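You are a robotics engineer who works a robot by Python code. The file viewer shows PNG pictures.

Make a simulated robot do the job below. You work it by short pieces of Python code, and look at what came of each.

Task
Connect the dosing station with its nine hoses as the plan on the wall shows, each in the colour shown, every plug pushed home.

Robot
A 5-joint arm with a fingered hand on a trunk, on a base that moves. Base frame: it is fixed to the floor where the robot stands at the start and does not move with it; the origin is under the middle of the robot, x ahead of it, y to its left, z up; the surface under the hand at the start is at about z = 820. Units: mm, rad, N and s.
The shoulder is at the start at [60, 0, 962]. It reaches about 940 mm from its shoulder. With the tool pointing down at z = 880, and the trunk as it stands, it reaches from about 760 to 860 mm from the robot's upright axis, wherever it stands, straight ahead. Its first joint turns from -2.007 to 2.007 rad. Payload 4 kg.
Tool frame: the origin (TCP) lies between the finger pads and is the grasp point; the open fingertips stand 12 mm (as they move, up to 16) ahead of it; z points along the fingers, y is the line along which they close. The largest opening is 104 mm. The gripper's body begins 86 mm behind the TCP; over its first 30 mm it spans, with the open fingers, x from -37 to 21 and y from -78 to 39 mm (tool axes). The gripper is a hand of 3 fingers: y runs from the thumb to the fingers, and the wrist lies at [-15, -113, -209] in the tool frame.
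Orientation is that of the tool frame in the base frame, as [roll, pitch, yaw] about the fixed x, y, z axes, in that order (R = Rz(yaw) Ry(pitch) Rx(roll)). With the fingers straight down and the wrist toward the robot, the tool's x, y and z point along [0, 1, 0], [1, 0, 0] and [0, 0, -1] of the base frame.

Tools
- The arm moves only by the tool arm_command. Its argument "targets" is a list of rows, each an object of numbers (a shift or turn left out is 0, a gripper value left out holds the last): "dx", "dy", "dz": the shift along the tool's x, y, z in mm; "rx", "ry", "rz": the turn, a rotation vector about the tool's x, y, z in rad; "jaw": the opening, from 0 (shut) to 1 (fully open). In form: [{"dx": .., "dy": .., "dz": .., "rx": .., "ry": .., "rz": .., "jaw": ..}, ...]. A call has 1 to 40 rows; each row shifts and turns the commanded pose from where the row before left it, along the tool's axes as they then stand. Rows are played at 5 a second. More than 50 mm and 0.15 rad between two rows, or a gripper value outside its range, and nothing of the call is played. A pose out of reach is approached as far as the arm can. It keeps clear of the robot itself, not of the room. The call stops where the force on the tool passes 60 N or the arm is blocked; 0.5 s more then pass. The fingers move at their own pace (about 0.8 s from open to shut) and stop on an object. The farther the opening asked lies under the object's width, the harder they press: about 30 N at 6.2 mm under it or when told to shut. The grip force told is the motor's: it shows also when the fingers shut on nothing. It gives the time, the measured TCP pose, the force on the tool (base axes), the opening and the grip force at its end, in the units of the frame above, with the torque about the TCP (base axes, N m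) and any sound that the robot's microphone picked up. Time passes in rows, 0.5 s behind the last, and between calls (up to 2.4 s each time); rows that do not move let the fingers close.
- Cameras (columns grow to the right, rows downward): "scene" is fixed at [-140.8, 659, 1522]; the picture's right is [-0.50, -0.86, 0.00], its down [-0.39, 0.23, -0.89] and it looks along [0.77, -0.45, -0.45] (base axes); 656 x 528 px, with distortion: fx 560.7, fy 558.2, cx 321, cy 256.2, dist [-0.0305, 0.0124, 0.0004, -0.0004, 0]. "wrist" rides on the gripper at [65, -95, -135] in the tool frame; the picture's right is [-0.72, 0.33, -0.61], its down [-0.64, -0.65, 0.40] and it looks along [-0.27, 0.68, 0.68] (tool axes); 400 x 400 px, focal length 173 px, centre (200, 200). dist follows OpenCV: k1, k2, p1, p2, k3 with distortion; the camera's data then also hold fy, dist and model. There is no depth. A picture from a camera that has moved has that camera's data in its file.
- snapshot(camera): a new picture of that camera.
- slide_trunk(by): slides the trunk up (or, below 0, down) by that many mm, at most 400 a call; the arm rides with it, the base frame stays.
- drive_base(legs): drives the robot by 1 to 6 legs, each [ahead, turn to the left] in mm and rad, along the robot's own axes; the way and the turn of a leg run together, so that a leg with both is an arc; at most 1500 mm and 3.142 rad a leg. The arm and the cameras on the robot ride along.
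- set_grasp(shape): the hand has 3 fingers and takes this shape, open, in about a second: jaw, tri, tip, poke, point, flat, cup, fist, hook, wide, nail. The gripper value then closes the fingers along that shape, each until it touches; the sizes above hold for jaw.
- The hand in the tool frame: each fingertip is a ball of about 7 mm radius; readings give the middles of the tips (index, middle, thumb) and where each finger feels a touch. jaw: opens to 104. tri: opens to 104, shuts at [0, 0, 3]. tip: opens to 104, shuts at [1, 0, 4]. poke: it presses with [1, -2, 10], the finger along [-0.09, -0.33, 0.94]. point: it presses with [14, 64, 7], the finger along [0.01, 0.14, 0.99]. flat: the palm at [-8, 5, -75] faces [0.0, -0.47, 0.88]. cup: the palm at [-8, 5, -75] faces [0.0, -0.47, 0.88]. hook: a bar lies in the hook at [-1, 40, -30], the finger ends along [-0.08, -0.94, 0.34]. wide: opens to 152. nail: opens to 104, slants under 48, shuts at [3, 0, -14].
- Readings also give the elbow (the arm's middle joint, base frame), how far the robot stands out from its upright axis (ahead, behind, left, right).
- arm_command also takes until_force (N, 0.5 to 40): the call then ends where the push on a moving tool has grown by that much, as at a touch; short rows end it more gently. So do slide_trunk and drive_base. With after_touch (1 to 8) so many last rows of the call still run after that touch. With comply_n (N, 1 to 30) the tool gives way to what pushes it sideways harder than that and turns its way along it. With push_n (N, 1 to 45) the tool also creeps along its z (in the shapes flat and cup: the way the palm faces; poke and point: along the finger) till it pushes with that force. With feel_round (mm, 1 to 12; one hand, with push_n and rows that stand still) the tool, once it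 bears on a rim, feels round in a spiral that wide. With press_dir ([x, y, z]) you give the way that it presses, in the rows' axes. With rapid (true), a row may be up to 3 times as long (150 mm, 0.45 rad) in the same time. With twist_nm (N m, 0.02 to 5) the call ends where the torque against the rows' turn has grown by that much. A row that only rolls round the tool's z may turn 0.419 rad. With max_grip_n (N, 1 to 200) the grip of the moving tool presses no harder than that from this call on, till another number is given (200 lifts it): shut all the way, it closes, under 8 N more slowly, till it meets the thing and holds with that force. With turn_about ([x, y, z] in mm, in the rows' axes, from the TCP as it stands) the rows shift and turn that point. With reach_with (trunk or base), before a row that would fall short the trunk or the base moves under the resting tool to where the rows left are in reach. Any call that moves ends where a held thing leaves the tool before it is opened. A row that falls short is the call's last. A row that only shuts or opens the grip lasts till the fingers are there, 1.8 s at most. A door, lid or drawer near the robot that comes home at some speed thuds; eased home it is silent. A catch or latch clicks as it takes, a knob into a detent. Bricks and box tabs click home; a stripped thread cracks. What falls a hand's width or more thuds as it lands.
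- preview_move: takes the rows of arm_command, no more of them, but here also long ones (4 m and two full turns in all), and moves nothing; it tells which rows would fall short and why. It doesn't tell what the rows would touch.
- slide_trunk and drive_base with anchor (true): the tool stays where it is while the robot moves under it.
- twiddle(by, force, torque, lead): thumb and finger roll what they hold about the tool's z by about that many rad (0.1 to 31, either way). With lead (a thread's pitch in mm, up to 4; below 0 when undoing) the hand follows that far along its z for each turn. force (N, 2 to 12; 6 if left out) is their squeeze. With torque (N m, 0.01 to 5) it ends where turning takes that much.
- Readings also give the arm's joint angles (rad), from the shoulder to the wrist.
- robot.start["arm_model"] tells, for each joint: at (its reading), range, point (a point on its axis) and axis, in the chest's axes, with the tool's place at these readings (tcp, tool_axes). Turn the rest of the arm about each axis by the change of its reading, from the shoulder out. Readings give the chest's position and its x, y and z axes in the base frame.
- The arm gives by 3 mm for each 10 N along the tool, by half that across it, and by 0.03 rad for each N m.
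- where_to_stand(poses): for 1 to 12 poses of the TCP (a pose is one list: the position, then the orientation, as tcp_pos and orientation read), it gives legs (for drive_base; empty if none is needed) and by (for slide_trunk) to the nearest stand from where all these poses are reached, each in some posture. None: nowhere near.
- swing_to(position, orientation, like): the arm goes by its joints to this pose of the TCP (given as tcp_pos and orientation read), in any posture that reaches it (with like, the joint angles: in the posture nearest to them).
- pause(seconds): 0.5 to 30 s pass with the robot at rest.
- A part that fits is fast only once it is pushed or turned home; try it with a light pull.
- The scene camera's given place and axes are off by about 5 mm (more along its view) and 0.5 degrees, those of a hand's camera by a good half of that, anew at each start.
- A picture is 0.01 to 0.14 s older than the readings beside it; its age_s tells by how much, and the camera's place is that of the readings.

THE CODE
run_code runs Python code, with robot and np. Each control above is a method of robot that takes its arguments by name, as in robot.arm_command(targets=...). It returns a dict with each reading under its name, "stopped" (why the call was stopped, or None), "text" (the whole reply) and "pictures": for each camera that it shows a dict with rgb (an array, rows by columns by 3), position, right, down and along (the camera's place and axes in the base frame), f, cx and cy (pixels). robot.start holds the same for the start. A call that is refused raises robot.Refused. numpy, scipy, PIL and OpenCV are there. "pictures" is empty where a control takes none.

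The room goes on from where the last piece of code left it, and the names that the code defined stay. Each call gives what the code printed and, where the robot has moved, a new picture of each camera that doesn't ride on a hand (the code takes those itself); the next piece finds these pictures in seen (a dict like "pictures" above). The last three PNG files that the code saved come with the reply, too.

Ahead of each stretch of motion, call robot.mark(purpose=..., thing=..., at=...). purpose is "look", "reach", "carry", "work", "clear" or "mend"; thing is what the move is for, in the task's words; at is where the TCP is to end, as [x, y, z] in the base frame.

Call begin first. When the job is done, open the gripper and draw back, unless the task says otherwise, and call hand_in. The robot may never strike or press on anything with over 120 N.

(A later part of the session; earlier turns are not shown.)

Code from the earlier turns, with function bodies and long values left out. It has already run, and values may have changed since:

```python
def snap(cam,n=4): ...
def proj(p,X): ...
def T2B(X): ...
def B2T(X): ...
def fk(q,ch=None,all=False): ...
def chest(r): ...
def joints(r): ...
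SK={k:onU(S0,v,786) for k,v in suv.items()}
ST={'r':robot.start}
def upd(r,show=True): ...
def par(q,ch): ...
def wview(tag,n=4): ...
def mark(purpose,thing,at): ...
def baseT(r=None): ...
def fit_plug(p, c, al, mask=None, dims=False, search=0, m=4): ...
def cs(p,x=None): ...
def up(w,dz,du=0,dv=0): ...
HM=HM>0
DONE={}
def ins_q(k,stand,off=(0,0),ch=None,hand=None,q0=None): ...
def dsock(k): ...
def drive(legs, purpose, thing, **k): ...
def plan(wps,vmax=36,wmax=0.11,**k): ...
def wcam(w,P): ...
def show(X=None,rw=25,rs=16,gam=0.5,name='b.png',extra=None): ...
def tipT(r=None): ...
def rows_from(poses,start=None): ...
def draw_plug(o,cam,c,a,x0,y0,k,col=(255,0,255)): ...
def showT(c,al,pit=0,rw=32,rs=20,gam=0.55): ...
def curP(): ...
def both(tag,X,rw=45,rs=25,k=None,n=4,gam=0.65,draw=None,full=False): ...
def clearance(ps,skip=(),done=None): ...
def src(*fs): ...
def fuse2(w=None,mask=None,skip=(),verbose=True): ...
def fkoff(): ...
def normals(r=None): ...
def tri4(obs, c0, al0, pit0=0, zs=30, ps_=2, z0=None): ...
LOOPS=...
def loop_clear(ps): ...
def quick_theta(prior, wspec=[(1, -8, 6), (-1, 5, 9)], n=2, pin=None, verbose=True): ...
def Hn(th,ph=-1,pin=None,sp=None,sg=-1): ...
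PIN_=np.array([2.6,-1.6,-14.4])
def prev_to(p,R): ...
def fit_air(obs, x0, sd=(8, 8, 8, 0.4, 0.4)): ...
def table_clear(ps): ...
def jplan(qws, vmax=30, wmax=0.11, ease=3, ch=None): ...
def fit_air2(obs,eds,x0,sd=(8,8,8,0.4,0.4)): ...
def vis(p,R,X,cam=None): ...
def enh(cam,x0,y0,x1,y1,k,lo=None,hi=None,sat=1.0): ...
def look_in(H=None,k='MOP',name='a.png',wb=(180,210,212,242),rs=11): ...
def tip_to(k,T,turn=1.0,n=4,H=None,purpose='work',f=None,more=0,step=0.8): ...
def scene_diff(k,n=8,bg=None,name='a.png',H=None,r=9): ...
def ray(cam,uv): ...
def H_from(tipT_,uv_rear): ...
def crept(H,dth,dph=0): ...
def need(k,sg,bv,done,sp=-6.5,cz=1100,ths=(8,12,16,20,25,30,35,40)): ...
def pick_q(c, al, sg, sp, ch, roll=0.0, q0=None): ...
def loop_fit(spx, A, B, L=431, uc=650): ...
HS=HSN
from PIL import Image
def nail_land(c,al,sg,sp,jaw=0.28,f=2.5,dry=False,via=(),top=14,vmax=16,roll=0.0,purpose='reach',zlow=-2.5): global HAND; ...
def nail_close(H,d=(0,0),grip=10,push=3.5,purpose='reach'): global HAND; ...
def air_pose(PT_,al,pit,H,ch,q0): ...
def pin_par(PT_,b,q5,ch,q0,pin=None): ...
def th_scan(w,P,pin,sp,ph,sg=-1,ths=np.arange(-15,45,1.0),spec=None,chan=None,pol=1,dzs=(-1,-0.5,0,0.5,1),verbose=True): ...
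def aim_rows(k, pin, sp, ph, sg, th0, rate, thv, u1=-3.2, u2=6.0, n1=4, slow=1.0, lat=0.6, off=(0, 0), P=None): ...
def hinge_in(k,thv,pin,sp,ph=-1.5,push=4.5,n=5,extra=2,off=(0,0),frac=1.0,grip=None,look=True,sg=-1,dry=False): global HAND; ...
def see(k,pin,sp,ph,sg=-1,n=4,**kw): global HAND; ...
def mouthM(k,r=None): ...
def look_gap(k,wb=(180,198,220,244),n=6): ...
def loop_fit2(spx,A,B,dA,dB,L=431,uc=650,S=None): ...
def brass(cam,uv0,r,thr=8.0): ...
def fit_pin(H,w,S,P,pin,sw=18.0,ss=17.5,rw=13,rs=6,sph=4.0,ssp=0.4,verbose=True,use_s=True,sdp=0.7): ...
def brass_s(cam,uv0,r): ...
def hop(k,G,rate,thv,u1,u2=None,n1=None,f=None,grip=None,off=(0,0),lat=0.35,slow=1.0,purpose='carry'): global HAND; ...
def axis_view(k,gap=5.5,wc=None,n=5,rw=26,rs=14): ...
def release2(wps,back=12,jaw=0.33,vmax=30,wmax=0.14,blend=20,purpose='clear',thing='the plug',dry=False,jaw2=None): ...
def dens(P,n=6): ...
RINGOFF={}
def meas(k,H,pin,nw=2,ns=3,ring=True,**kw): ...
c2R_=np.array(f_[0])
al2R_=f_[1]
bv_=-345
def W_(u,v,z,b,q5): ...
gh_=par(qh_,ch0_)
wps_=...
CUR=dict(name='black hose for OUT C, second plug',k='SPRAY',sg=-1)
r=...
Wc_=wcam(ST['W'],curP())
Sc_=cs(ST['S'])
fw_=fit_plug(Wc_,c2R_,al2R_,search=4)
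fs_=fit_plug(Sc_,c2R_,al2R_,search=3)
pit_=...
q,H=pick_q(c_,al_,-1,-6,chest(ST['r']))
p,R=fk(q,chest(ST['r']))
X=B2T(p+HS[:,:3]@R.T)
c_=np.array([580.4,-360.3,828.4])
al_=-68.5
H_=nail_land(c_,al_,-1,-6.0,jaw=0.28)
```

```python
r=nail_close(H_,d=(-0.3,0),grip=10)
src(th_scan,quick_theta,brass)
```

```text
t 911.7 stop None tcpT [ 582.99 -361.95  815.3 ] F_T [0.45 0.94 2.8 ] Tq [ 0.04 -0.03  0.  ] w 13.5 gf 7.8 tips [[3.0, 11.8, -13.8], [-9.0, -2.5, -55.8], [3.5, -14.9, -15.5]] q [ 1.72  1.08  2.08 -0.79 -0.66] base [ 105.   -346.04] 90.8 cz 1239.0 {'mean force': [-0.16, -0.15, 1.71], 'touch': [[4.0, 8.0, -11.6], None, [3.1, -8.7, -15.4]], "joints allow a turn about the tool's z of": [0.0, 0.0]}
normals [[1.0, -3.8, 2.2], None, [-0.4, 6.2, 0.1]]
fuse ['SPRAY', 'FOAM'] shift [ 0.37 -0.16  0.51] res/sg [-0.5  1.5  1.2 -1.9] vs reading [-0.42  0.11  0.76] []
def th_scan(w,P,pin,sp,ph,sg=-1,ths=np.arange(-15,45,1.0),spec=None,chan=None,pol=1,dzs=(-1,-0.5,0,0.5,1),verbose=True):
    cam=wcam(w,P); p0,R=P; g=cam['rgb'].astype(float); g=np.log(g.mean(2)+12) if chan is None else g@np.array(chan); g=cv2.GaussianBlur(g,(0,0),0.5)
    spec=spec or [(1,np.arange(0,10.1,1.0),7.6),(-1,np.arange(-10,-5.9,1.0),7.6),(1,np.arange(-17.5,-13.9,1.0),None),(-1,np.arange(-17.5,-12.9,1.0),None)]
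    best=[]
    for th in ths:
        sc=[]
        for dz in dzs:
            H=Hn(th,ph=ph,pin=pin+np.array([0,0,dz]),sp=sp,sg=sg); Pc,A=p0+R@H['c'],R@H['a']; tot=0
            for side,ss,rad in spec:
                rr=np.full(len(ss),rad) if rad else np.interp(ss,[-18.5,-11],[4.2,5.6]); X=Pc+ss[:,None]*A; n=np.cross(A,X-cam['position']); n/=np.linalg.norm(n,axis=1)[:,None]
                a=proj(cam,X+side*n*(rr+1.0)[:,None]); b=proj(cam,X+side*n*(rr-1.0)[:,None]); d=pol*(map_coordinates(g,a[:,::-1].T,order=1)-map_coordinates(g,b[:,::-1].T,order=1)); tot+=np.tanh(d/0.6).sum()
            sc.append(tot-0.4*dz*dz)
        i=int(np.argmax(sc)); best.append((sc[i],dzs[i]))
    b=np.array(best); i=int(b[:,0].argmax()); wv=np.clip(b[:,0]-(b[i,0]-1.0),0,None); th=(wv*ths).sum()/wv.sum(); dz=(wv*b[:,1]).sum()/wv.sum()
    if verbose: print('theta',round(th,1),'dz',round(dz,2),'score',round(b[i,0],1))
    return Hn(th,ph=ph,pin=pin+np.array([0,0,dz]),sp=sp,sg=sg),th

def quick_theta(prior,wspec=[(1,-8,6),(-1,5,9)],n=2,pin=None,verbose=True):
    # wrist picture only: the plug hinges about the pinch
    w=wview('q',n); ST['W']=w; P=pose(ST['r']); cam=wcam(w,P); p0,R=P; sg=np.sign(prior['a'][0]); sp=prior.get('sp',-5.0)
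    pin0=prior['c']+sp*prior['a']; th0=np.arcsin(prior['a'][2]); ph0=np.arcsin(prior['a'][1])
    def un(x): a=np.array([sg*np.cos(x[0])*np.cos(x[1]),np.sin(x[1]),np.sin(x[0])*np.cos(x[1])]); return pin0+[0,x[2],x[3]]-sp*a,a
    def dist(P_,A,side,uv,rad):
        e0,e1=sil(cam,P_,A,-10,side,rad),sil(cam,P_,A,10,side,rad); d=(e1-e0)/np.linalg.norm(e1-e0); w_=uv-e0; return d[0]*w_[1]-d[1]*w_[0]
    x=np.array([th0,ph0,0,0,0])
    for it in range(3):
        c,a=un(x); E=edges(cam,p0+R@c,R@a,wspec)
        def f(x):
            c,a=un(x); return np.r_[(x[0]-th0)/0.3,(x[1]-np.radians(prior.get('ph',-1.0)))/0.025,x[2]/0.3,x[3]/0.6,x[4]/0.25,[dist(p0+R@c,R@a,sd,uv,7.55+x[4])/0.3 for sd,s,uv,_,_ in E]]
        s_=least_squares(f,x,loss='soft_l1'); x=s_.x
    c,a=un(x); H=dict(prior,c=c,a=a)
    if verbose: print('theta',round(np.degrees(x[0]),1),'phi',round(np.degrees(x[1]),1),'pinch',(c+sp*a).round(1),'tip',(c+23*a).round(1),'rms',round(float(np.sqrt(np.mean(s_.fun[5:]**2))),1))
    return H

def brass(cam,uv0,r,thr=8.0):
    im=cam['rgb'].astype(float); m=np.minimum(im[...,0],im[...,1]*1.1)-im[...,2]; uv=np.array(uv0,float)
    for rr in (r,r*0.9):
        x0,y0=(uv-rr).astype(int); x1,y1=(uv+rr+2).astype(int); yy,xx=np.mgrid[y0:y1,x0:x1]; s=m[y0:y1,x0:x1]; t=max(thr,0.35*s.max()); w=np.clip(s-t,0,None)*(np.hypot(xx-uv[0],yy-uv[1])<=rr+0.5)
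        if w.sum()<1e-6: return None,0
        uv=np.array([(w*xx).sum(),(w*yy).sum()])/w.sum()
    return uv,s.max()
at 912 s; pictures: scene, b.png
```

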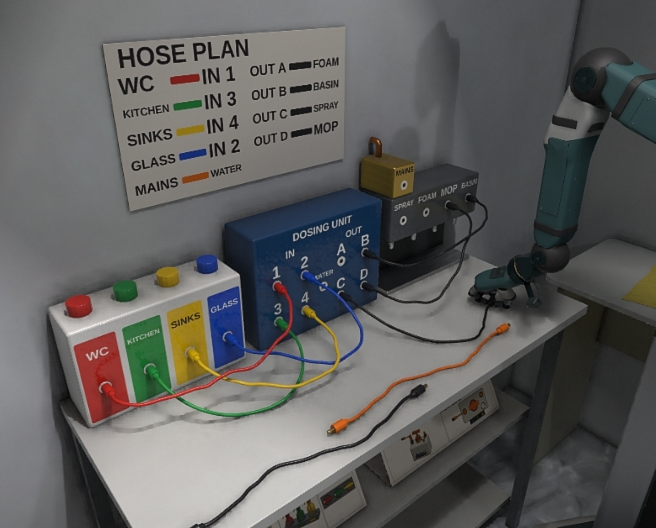

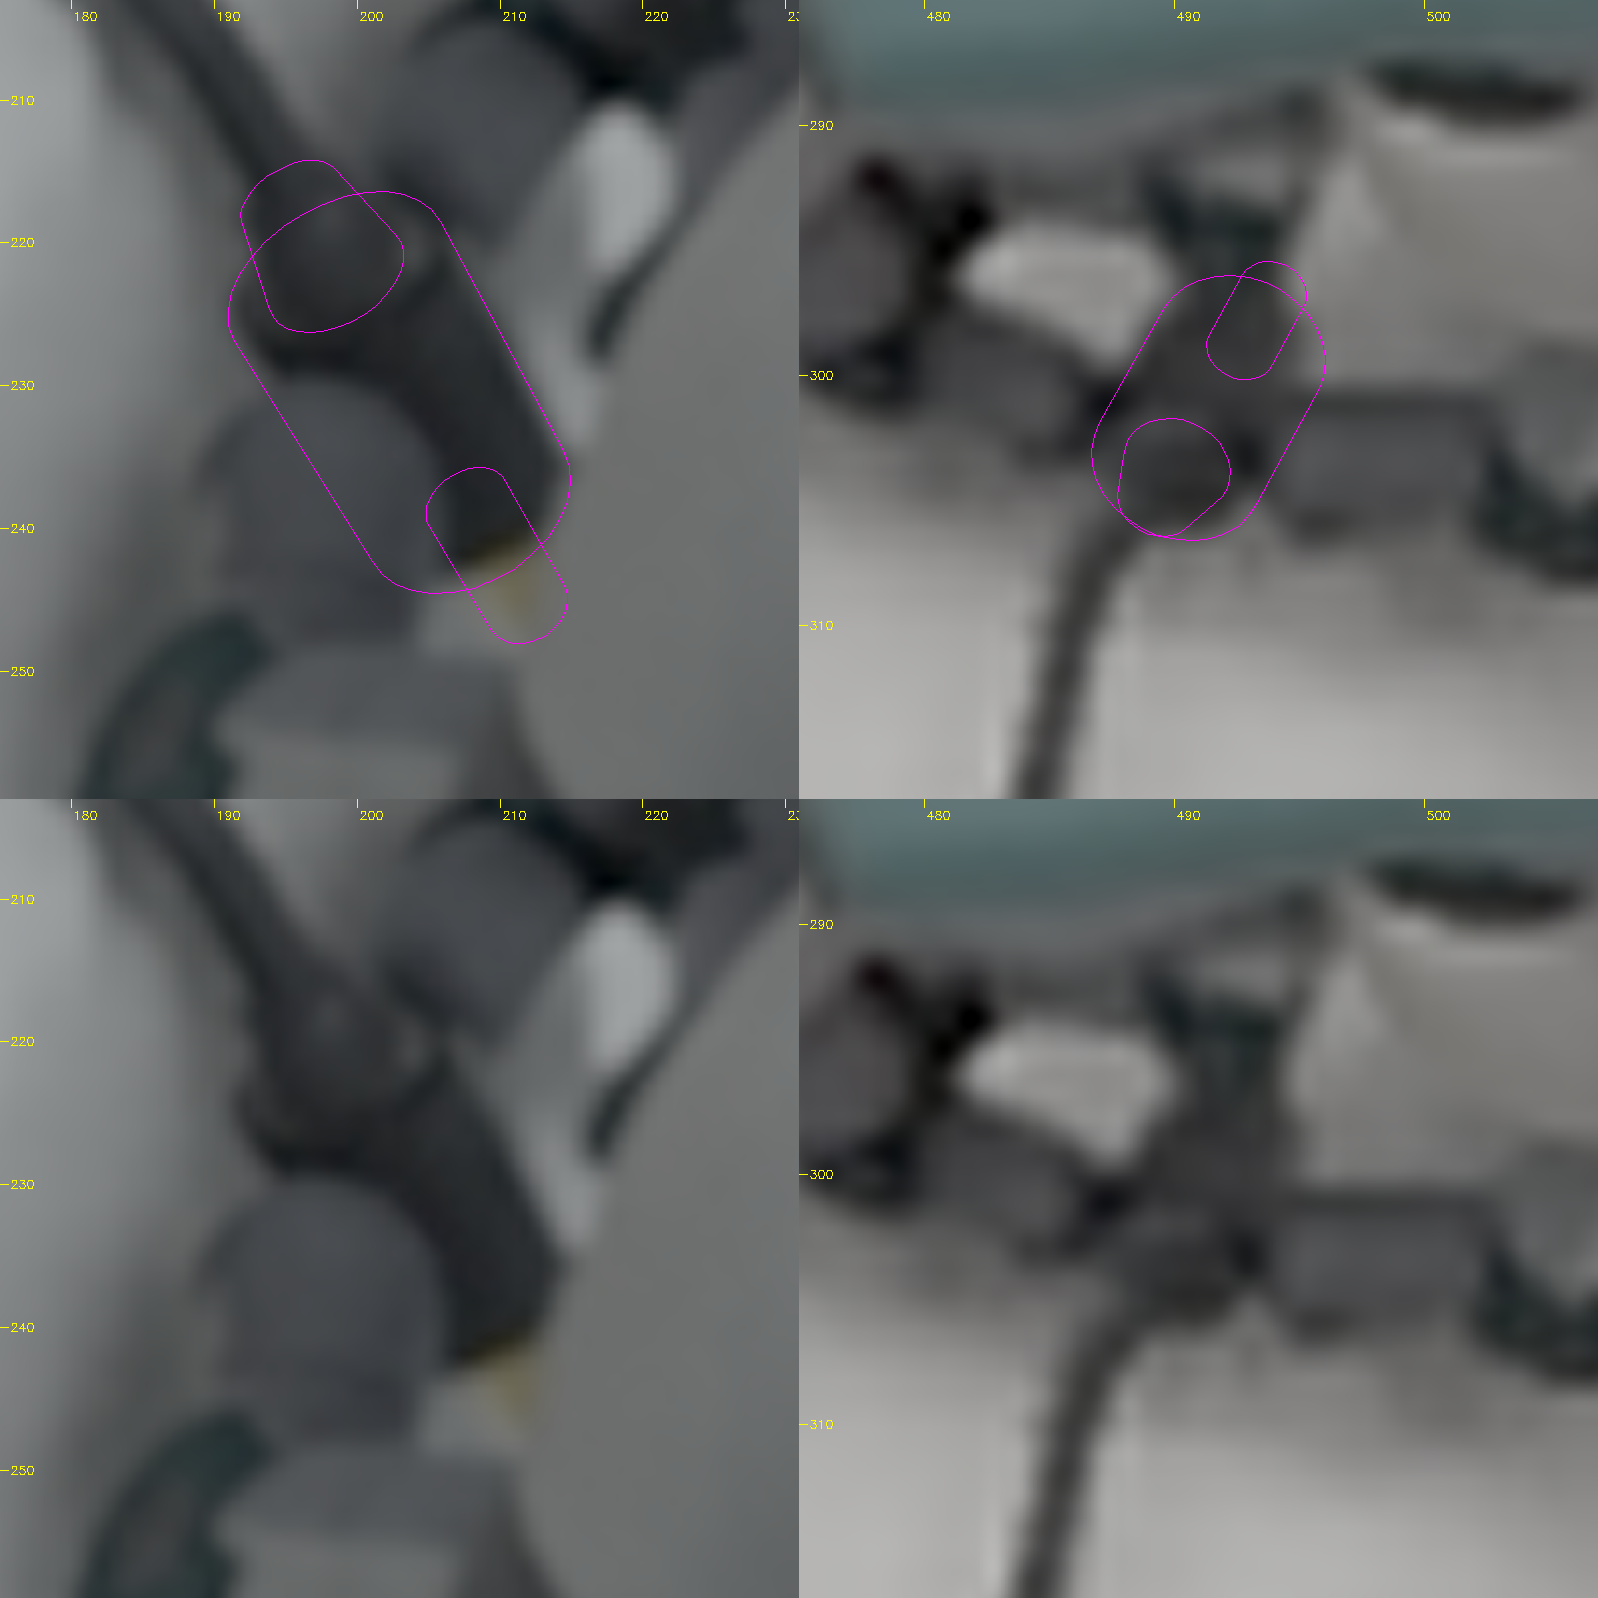

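```python
ch_=chest(ST['r']); q0_=joints(ST['r']); g0_=par(q0_,ch_); o_=fkoff()
PINc_=PIN_.copy(); print(PIN_)
Hv_=Hn(34,ph=0,pin=PINc_,sp=-6.5,sg=-1)
qe_=ins_q('SPRAY',22,off=-o_[1:],ch=ch_,hand=Hv_); ge_=par(qe_,ch_); print(qe_,B2T(ge_[:3]),ge_[3:],B2T(g0_[:3]),g0_[3:])
R=fk(qe_,ch_)[1]; print(B2T(R[:,0]),B2T(R[:,1]),B2T(R[:,2]))
wps_=[up(g0_,22,-2),W_(577,-325,900,2.42,-0.95),W_(595,-270,985,2.55,-1.5),W_(655,-246,1006,ge_[3],ge_[4]),ge_]
qs,ps=plan(wps_,vmax=30,wmax=0.125,blend=30,ease=2.5)
print(len(ps),clearance(ps),loop_clear(ps),table_clear(ps))
for (p,R),q in zip(ps,qs):
    pc=B2T(p+R@Hv_['c']); a=B2T(R@Hv_['a']); tip=pc+23*a; rear=pc-18*a
    print(pc.round(0),np.degrees([np.arctan2(a[1],a[0]),np.arcsin(a[2])]).round(0),'d to C',np.linalg.norm(rear-(SK['C']-[30,0,0])).round(0),'tip-loops',[np.linalg.norm(LOOPS[k]-tip,axis=1).min().round(0) for k in('D-MOP','B-BASIN')])
```

```text
[  2.6  -1.6 -14.4]
[ 1.45  0.76  1.68  0.24 -1.8 ] [ 721.82 -242.98 1000.73] [ 2.67 -1.8 ] [ 581.85 -362.31  815.54] [ 2.38 -0.66]
[-0.83 -0.34 -0.44] [ 0.    0.78 -0.62] [ 0.56 -0.52 -0.65]
17 {} {'D-MOP': (24.1, 4, 3)} (5.9, 8, 0)
[ 579. -361.  833.] [-69.  -9.] d to C 342.0 tip-loops [np.float64(132.0), np.float64(175.0)]
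[ 578. -358.  849.] [-68.  -8.] d to C 339.0 tip-loops [np.float64(121.0), np.float64(161.0)]
[ 577. -347.  871.] [-63.  -6.] d to C 330.0 tip-loops [np.float64(99.0), np.float64(139.0)]
[ 576. -334.  892.] [-57.  -3.] d to C 321.0 tip-loops [np.float64(78.0), np.float64(118.0)]
[ 576. -321.  911.] [-51.  -1.] d to C 313.0 tip-loops [np.float64(61.0), np.float64(100.0)]
[ 579. -310.  928.] [-44.   1.] d to C 307.0 tip-loops [np.float64(50.0), np.float64(86.0)]
[ 582. -299.  944.] [-38.   2.] d to C 301.0 tip-loops [np.float64(46.0), np.float64(74.0)]
[ 585. -289.  960.] [-32.   3.] d to C 297.0 tip-loops [np.float64(51.0), np.float64(65.0)]
[ 588. -279.  975.] [-26.   4.] d to C 293.0 tip-loops [np.float64(63.0), np.float64(62.0)]
[ 595. -269.  988.] [-19.   4.] d to C 288.0 tip-loops [np.float64(75.0), np.float64(58.0)]
[ 607. -260.  999.] [-13.   4.] d to C 281.0 tip-loops [np.float64(86.0), np.float64(55.0)]
[ 624. -252. 1006.] [-8.  2.] d to C 271.0 tip-loops [np.float64(96.0), np.float64(51.0)]
[ 647. -244. 1012.] [-3.  1.] d to C 260.0 tip-loops [np.float64(109.0), np.float64(52.0)]
[ 671. -240. 1013.] [-0.  0.] d to C 249.0 tip-loops [np.float64(121.0), np.float64(58.0)]
[ 696. -239. 1012.] [-0. -0.] d to C 239.0 tip-loops [np.float64(132.0), np.float64(70.0)]
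[ 712. -238. 1010.] [-0. -0.] d to C 234.0 tip-loops [np.float64(141.0), np.float64(81.0)]
[ 718. -238. 1010.] [-0. -0.] d to C 233.0 tip-loops [np.float64(145.0), np.float64(86.0)]
at 912 s; pictures: none, as the robot has not moved
```

```python
mark('carry',CUR['name']+' to SPRAY',ge_[:3])
rows_=rows_from(ps); rows_[0]['jaw']=0.0
t0_=ST['r']['t']
r=upd(robot.arm_command(targets=rows_,max_grip_n=17)); normals()
RINGOFF.clear()
both('at SPRAY',T2B(SK['SPRAY']),n=3); P_=fuse2(mask=HM,skip=tuple(DONE))
HAND,th_=th_scan(ST['W'],curP(),PINc_,-6.5,-1,sg=-1,ths=np.arange(5,70,1.0))
p,R=curP(); print('tip',B2T(p+R@(HAND['c']+23*HAND['a']))-SK['SPRAY'],tipT()[1]); show(p+R@(HAND['c']+4*HAND['a']),rw=28,rs=18,gam=0.5,extra=dsock('SPRAY'))
```

```text
t 915.5 stop None tcpT [ 721.91 -243.1   998.  ] F_T [-0.47 -0.43 -0.6 ] Tq [-0.01 -0.02  0.  ] w 10.3 gf 7.6 tips [[3.3, 12.1, -12.7], [-8.3, -2.4, -59.2], [3.4, -13.8, -15.6]] q [ 1.46  0.76  1.68  0.24 -1.8 ] base [ 105.   -346.04] 90.8 cz 1239.0 {'touch': [[3.1, 8.5, -14.4], None, [2.8, -9.1, -14.3]], "joints allow a turn about the tool's z of": [0.0, 0.0]}
normals [[-0.2, -3.6, -1.7], None, [-0.6, 4.7, 1.3]]
fuse ['WATER', 'MAINS', 'FOAM'] shift [ 0.79  0.92 -0.54] res/sg [ 0.5  0.1 -0.7  0.4  1.  -0.7] vs reading [ 0.79  0.43 -0.9 ] []
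theta 24.2 dz 0.0 score 16.6
tip [-24.48   2.64   0.03] [4.88 8.08]
at 916 s; pictures: scene, b.png
```

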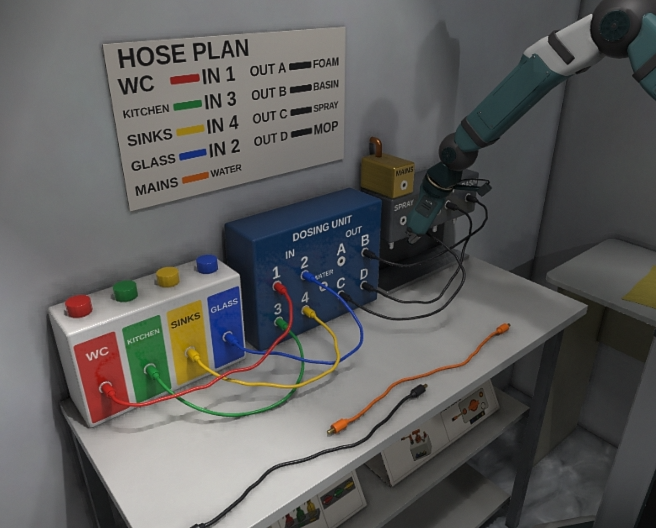

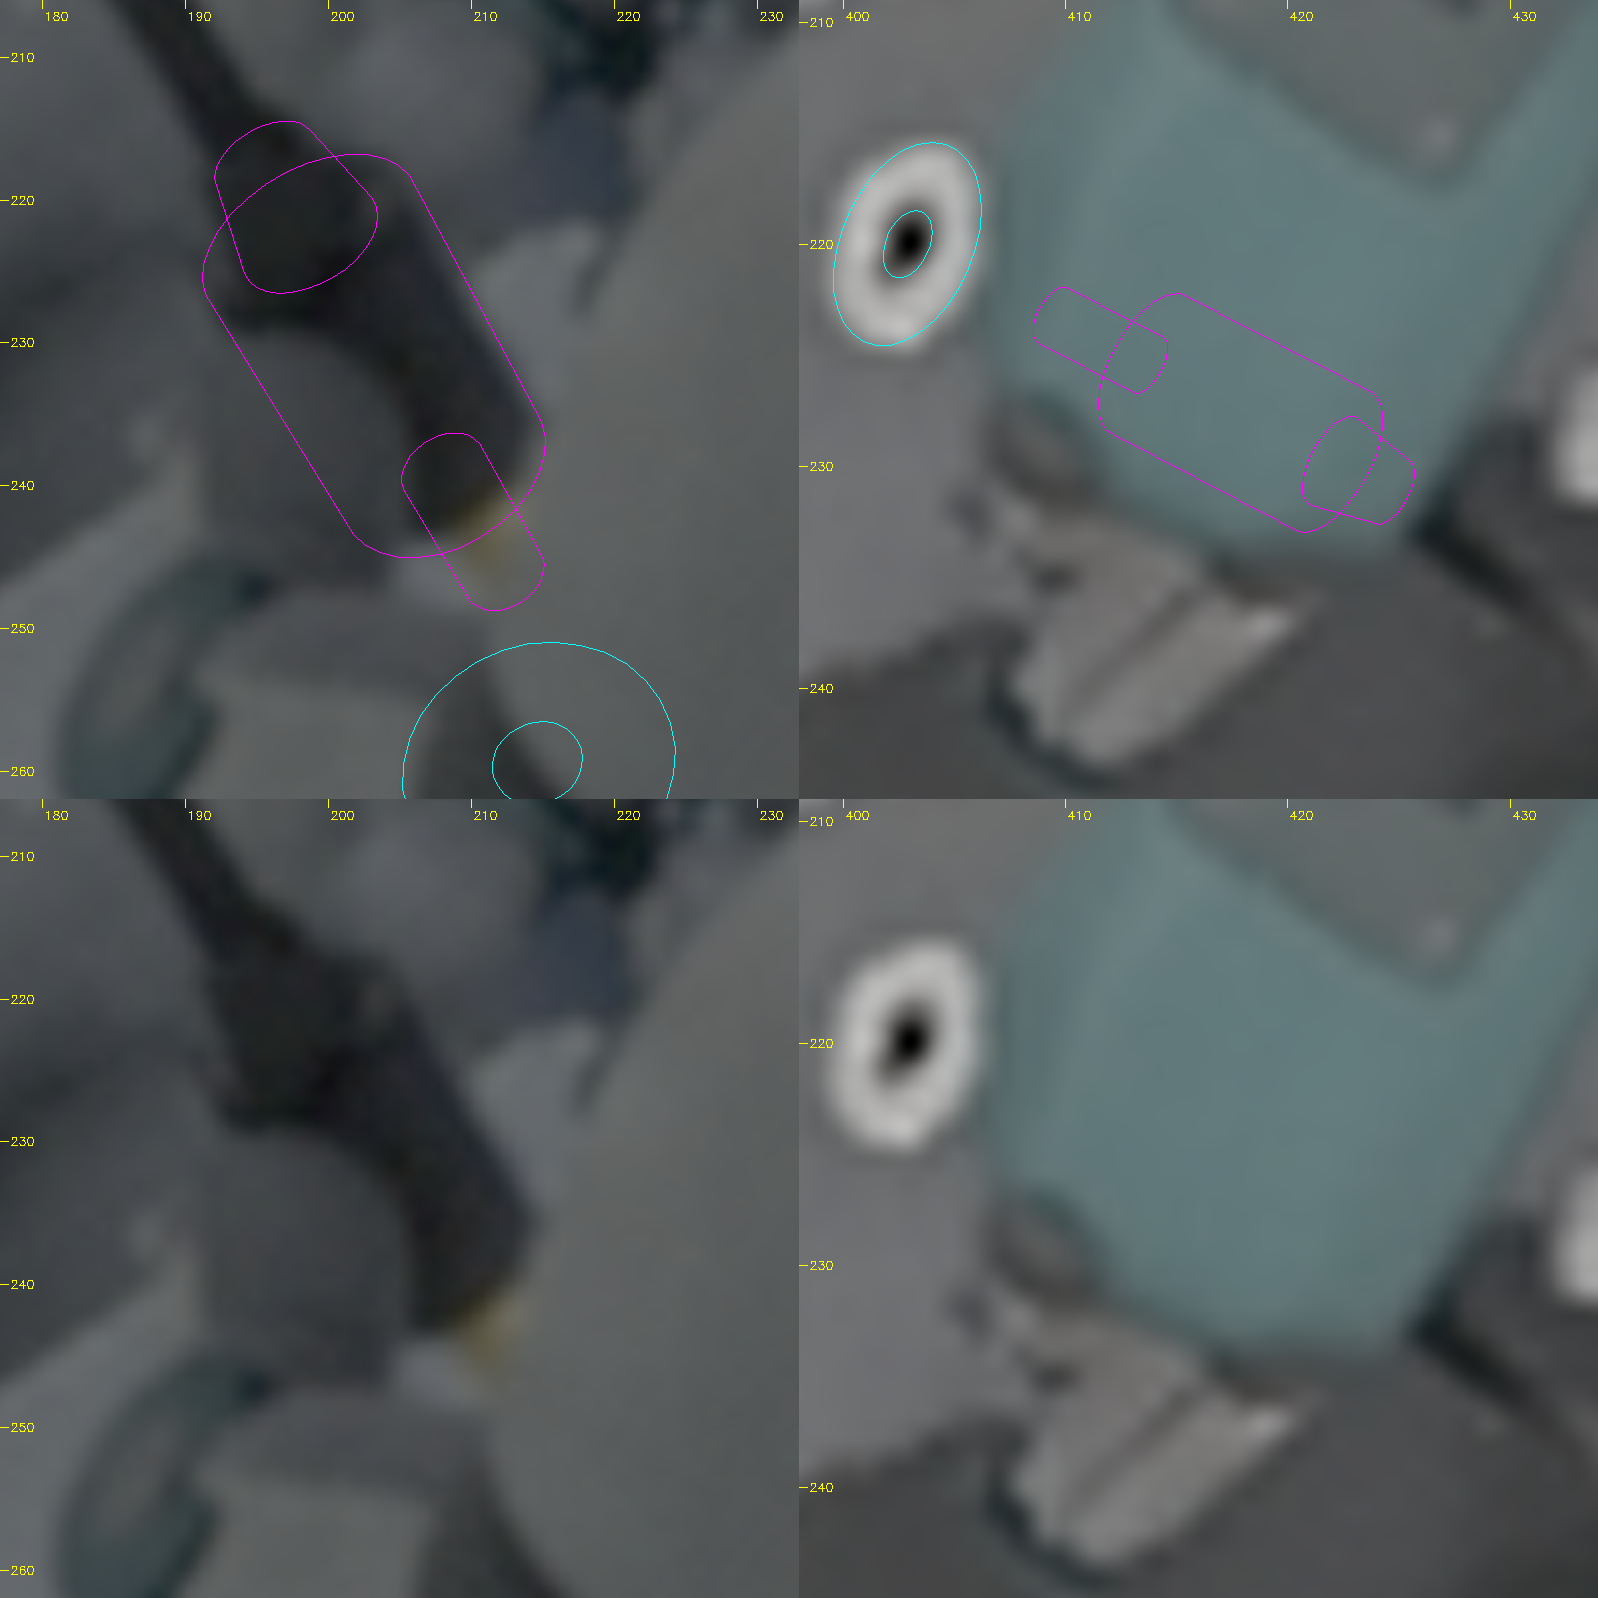

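```python
w=wview('q',8); ST['W']=w; w['scene']=snap('scene',4); ST['S']=w['scene']; print(robot.preview_move(targets=[{}]).get('t'))
P_=fuse2(mask=HM,skip=tuple(DONE))
for pin_,sp_,ph_ in ((PIN_,-6.5,-1),(np.array([2.9,-0.6,-14.4]),-6,-1),(np.array([2.9,-0.6,-14.4]),-5,0),(np.array([2.9,-0.6,-14.4]),-5,2)):
    H_,th_=th_scan(w,curP(),pin_,sp_,ph_,sg=-1,ths=np.arange(5,50,1.0)); print((H_['c']+23*H_['a']).round(1))
PINc_=np.array([2.9,-0.6,-14.4]); HAND,th_=th_scan(w,curP(),PINc_,-5.5,-0.5,sg=-1,ths=np.arange(5,50,1.0))
p,R=curP(); W_c=wcam(w,curP()); o=enh(w,184,206,224,256,20,lo=2); o2=o.copy(); draw_plug(o2,W_c,p+R@HAND['c'],R@HAND['a'],184,206,20,col=(0,255,0)); Image.fromarray(np.hstack([o,o2])).save('a.png')
print(brass(w,(211,243),5,thr=3),proj(W_c,p+R@(HAND['c']+np.array([[17],[19],[21],[23]])*HAND['a']).T.T@np.eye(3) if False else p+(HAND['c']+np.array([[17],[19],[21],[23]])*HAND['a'])@R.T))
```

```text
None
fuse ['WATER', 'MAINS', 'FOAM'] shift [ 0.63  0.9  -0.53] res/sg [ 0.4 -0.1 -0.7  0.5  1.1 -0.7] vs reading [ 0.64  0.41 -0.89] []
theta 24.1 dz 0.0 score 16.4
[-24.3  -2.1  -2.4]
theta 23.6 dz 0.89 score 16.7
[-23.7  -1.1  -1.9]
theta 24.3 dz 0.96 score 16.7
[-22.6  -0.6  -1.9]
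theta 26.2 dz 0.96 score 16.7
[-22.2   0.4  -1.1]
theta 23.9 dz 0.98 score 16.8
(array([211.43, 243.41]), np.float64(12.875)) [[208.99 240.31]
 [209.71 241.5 ]
 [210.41 242.68]
 [211.11 243.85]]
at 916 s; pictures: scene, a.png
```

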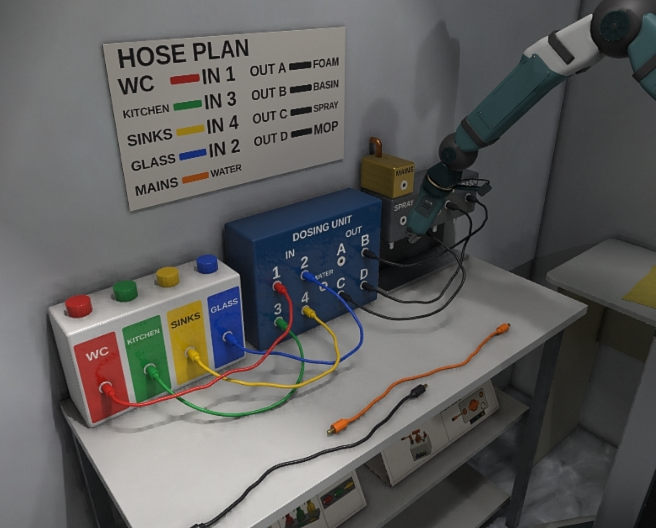

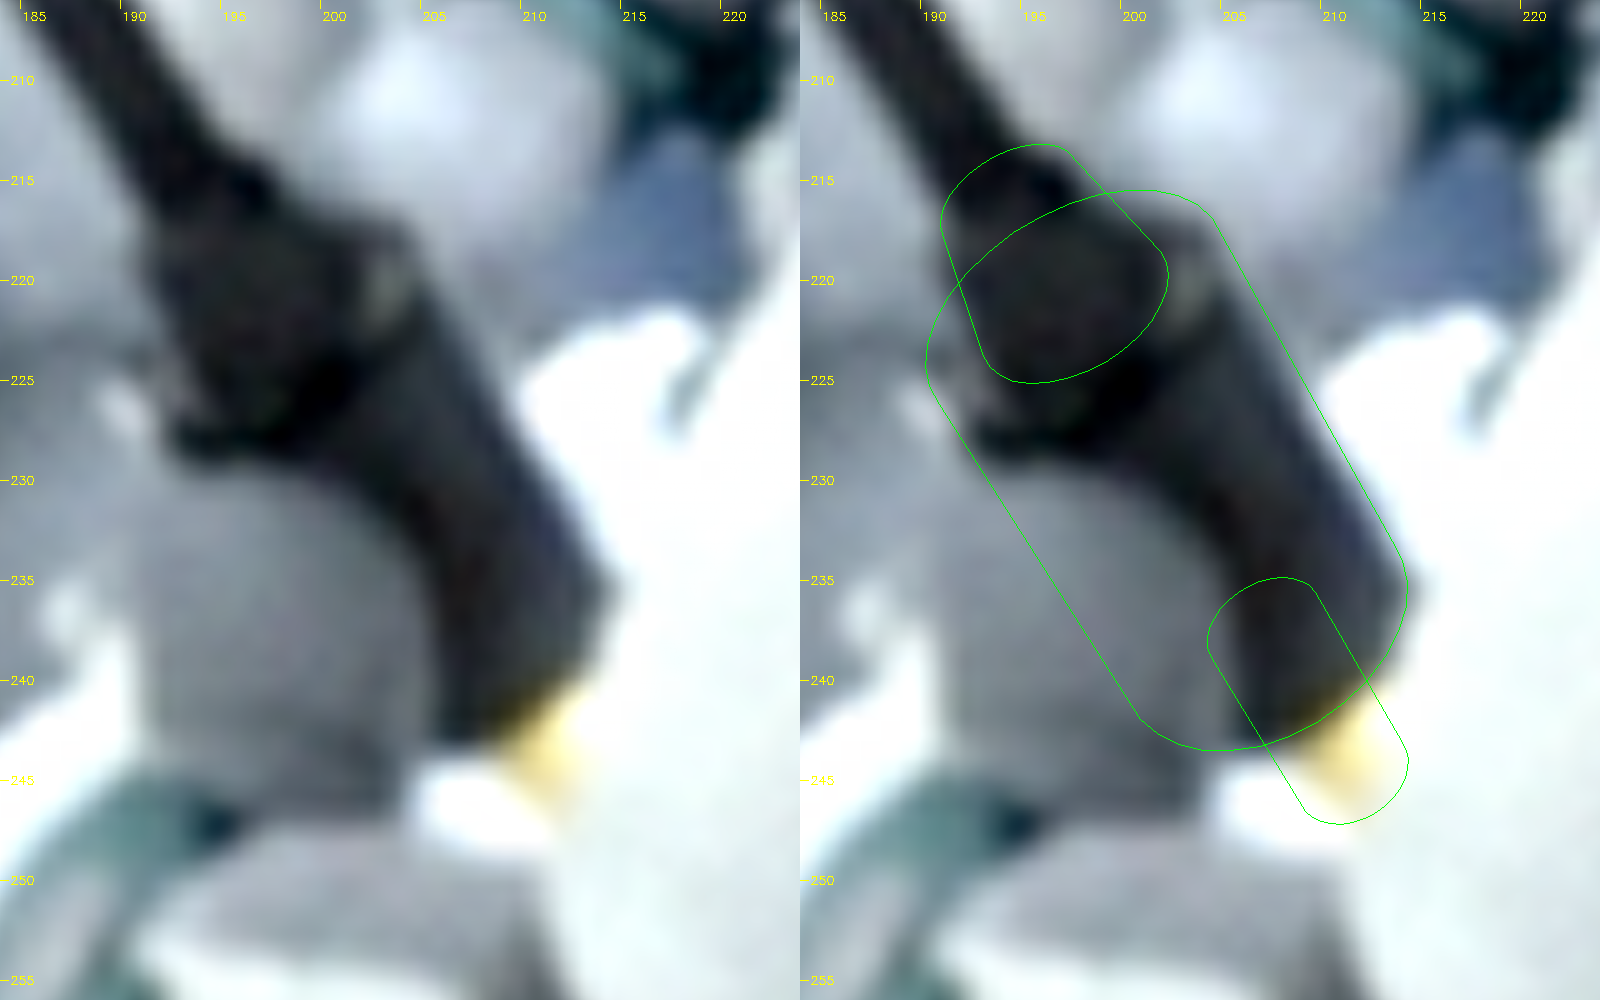

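```python
PINc_=np.array([2.9,-0.8,-13.9]); G_=Hn(23.4,ph=-0.5,pin=PINc_,sp=-5.8,sg=-1); G_.update(pin=PINc_,th=23.4,ph0=-0.5); Gb_=G_
r=hop('SPRAY',G_,-0.2,27,-4.0,u2=6,n1=4,f=2.5)
both('at SPRAY',T2B(SK['SPRAY']),n=5); P_=fuse2(mask=HM,skip=tuple(DONE)); normals(); print(mouthM('SPRAY'),clearance([curP()]))
HAND,th_=th_scan(ST['W'],curP(),PINc_,-5.8,-0.5,sg=-1,ths=np.arange(5,50,1.0))
p,R=curP(); print('tip',B2T(p+R@(HAND['c']+23*HAND['a']))-SK['SPRAY'],tipT()[1],'pinch',B2T(p+R@PINc_)-SK['SPRAY']); show(p+R@(HAND['c']+4*HAND['a']),rw=28,rs=18,gam=0.5,extra=dsock('SPRAY'))
```

```text
hop 918.3 14 rows F [-0.2  0.1  0.2] w 10.2 9.2 q5 -1.747 stopped in row 10: the force o
fuse ['WATER', 'A', 'MAINS', 'FOAM'] shift [ 0.7   0.4  -1.18] res/sg [ 0.3 -0.1  0.2  0.4 -0.6  0.5  0.6 -1. ] vs reading [ 0.64  0.38 -1.69] []
normals [[-1.5, -5.1, -0.5], None, [0.0, 5.1, -0.5]]
[-26. -31.  -4.] {'disp': (15.4, 3)}
theta 20.3 dz 0.77 score 16.2
tip [0.38 1.25 0.78] [4.23 5.59] pinch [-28.56  -0.46  -1.49]
at 918 s; pictures: scene, b.png
```

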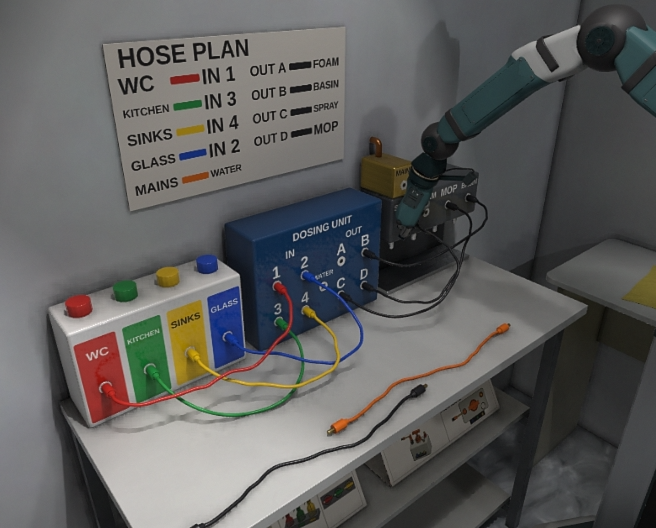

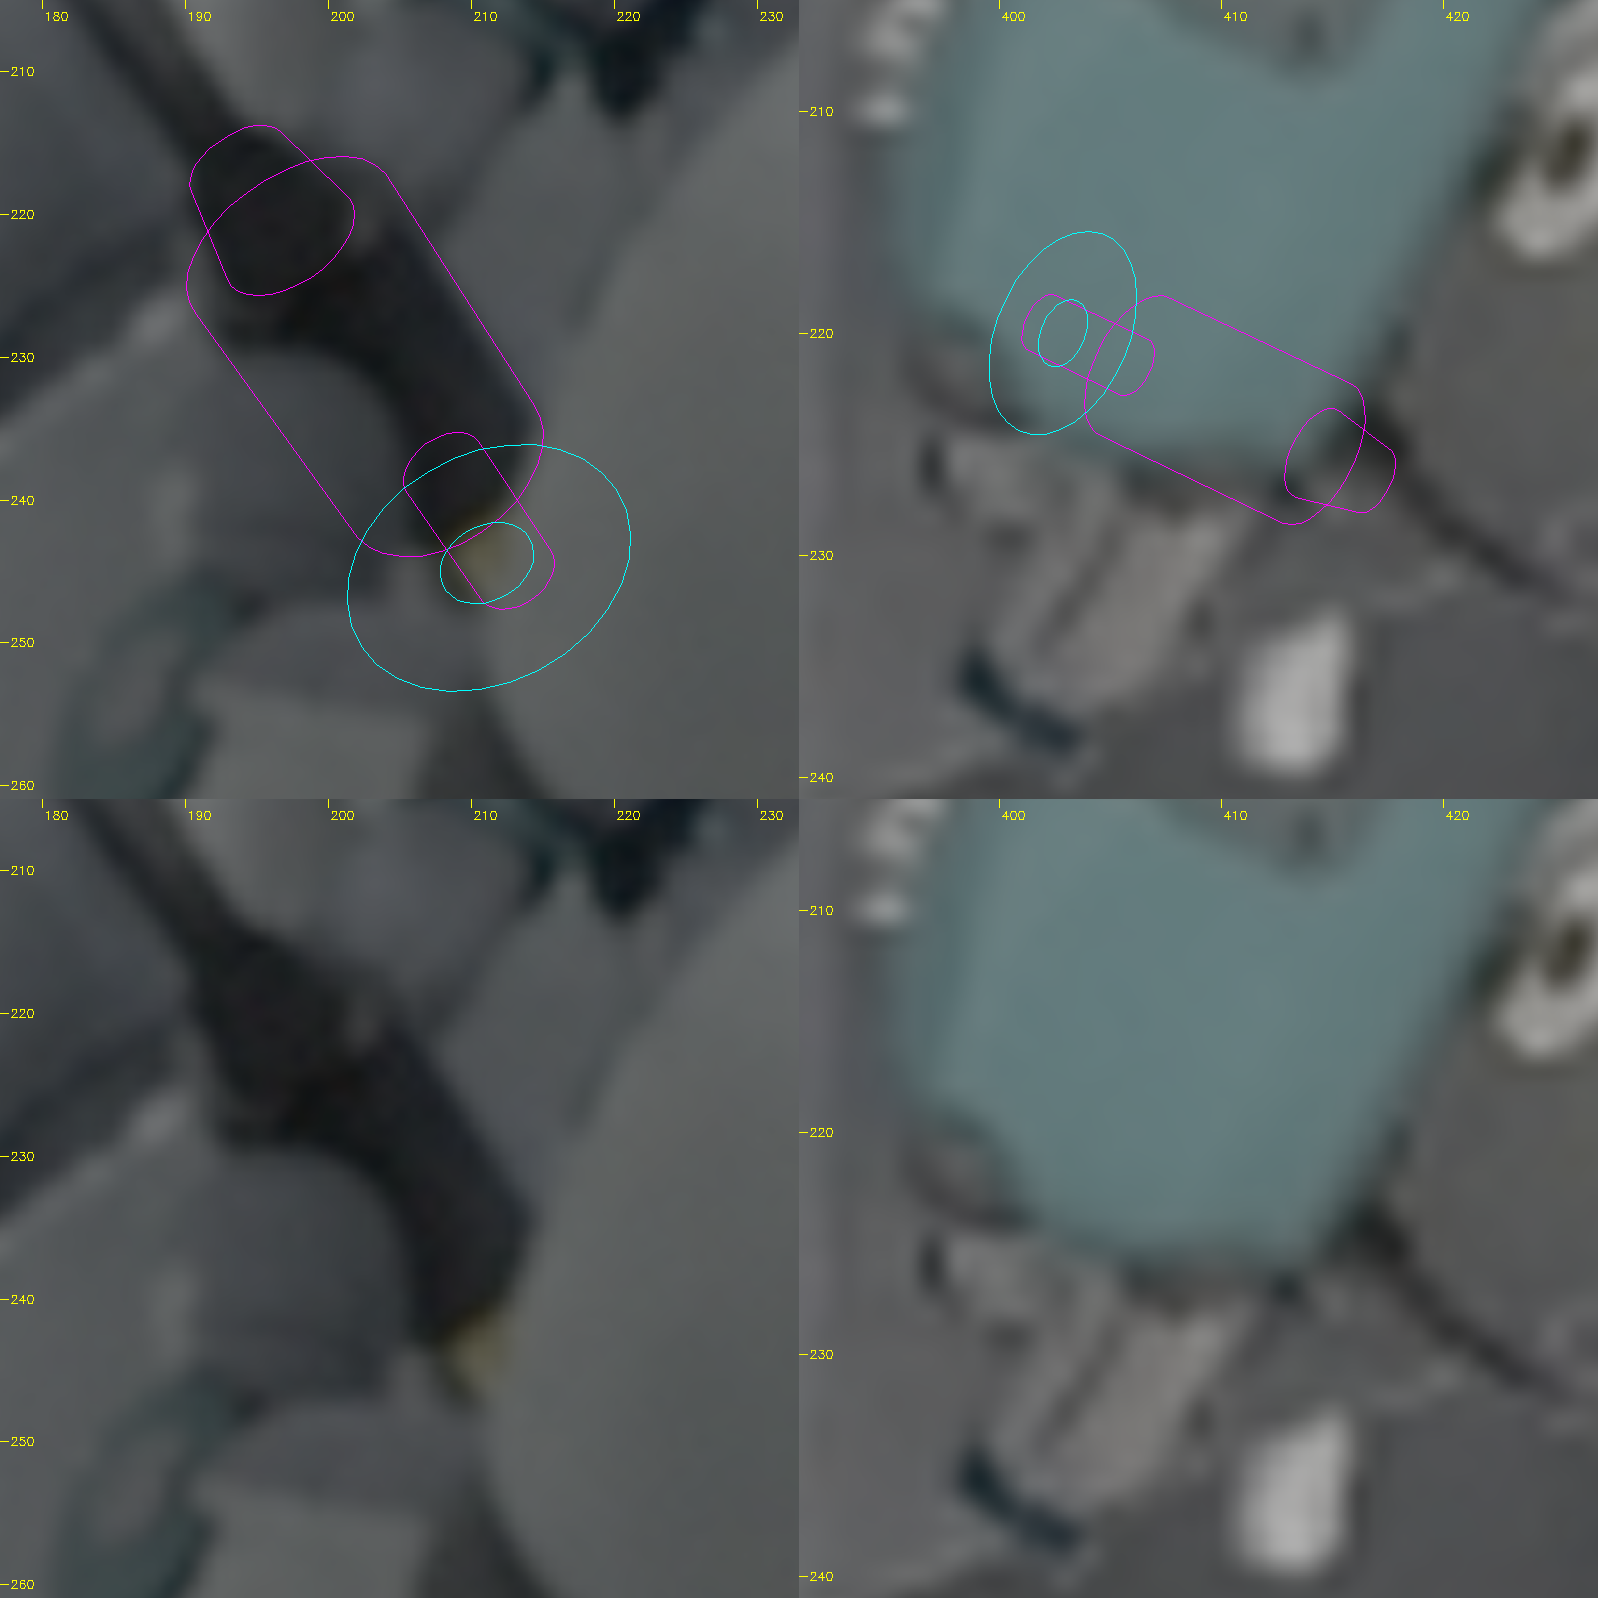

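```python
w=wview('q',12); ST['W']=w; w['scene']=snap('scene',4); ST['S']=w['scene']; P_=fuse2(mask=HM,skip=tuple(DONE))
H_,th_=th_scan(w,curP(),PINc_,-5.8,-0.5,sg=-1,ths=np.arange(5,50,1.0),dzs=(-0.5,0,0.5))
p,R=curP(); W_c=wcam(w,curP()); o=enh(w,198,228,222,256,34,lo=2); o2=o.copy(); draw_plug(o2,W_c,p+R@H_['c'],R@H_['a'],198,228,34,col=(0,255,0)); dsock('SPRAY')(o2,W_c,198,228,34); Image.fromarray(np.hstack([o,o2])).save('a.png')
print(brass(w,(211,243),5,thr=3),proj(W_c,p+(H_['c']+np.array([[17],[19],[21],[23]])*H_['a'])@R.T), B2T(p+R@(H_['c']+23*H_['a']))-SK['SPRAY'])
X=T2B(SK['SPRAY']); print(proj(W_c,np.array([X,X+T2B([0,1,0]),X+T2B([0,0,1]),X+T2B([1,0,0])])))
```

```text
fuse ['WATER', 'A', 'MAINS', 'FOAM'] shift [ 0.71  0.4  -1.18] res/sg [ 0.3 -0.1  0.2  0.4 -0.6  0.5  0.6 -1. ] vs reading [ 0.64  0.39 -1.69] []
theta 20.6 dz 0.5 score 16.1
(array([210.74, 243.67]), np.float64(9.333333969116211)) [[210.12 240.64]
 [210.92 241.83]
 [211.72 243.02]
 [212.51 244.19]] [0.28 1.31 0.85]
[[211.04 244.35]
 [211.77 243.77]
 [211.55 244.86]
 [211.34 244.92]]
at 918 s; pictures: a.png
```

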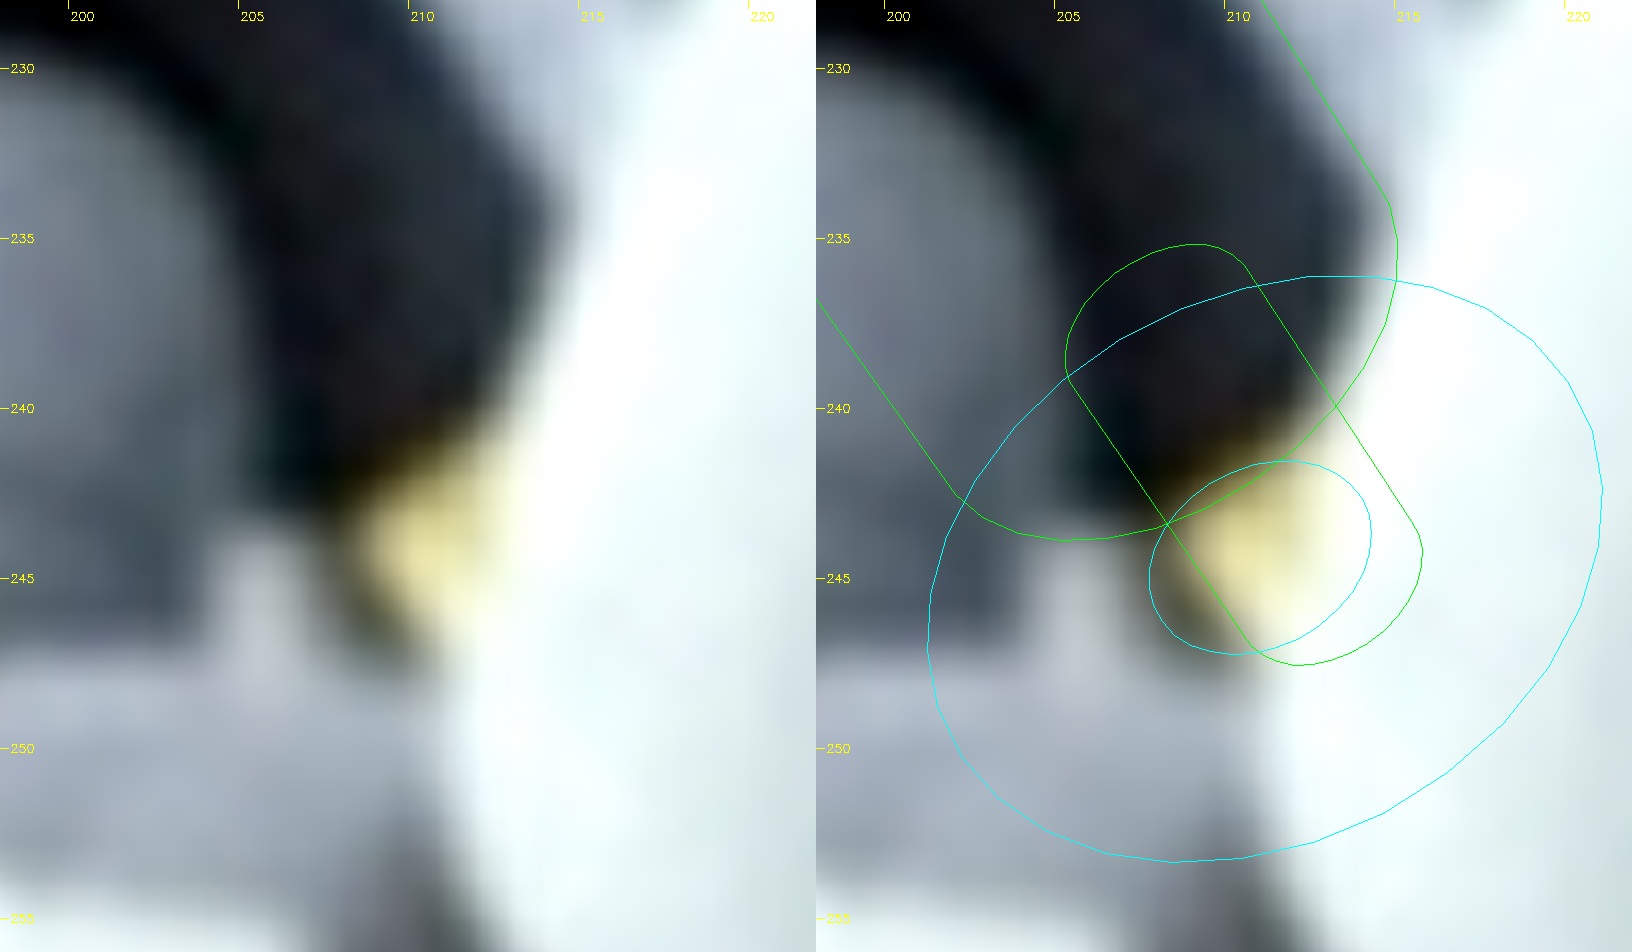

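```python
PINc_=np.array([2.9,-0.8,-13.4]); G_=Hn(20.6,ph=-0.5,pin=PINc_,sp=-5.8,sg=-1); G_.update(pin=PINc_,th=20.6,ph0=-0.5); Gb_=G_
r=hop('SPRAY',G_,-0.2,23,-0.8,u2=7,n1=2,f=2.5,off=(-0.5,-0.1))
def chk(k,pin,sp,ph,sg=-1,n=5):
    global HAND
    both('at '+k,T2B(SK[k]),n=n); fuse2(mask=HM,skip=tuple(DONE)); normals(); print('M',mouthM(k),clearance([curP()]))
    HAND,th=th_scan(ST['W'],curP(),pin,sp,ph,sg=sg,ths=np.arange(0,68,1.0),dzs=(-0.5,0,0.5))
    p,R=curP(); print('tip',B2T(p+R@(HAND['c']+23*HAND['a']))-SK[k],tipT()[1],'pinch',B2T(p+R@pin)-SK[k]); show(p+R@(HAND['c']+4*HAND['a']),rw=26,rs=18,gam=0.5,extra=dsock(k)); return th
th_=chk('SPRAY',PINc_,-5.8,-0.5)
```

```text
hop 920.0 9 rows F [-0.4 -0.2  0.6] w 11.3 10.3 q5 -1.693 stopped in row 6: the force on
fuse ['WATER', 'A', 'MAINS', 'FOAM'] shift [ 0.7   0.56 -0.41] res/sg [ 0.3 -0.3  0.   0.  -0.6  0.9  1.  -1.3] vs reading [ 0.05  0.9  -0.74] []
normals [[0.7, -4.3, -0.5], None, [1.0, 6.2, 0.1]]
M [-18. -52. -19.] {'dos': (23.3, 7), 'disp': (12.9, 3)}
theta 18.0 dz 0.0 score 15.6
tip [ 0.53 -0.08  0.47] [2.57 3.98] pinch [-28.18  -1.37  -1.52]
at 920 s; pictures: scene, b.png
```

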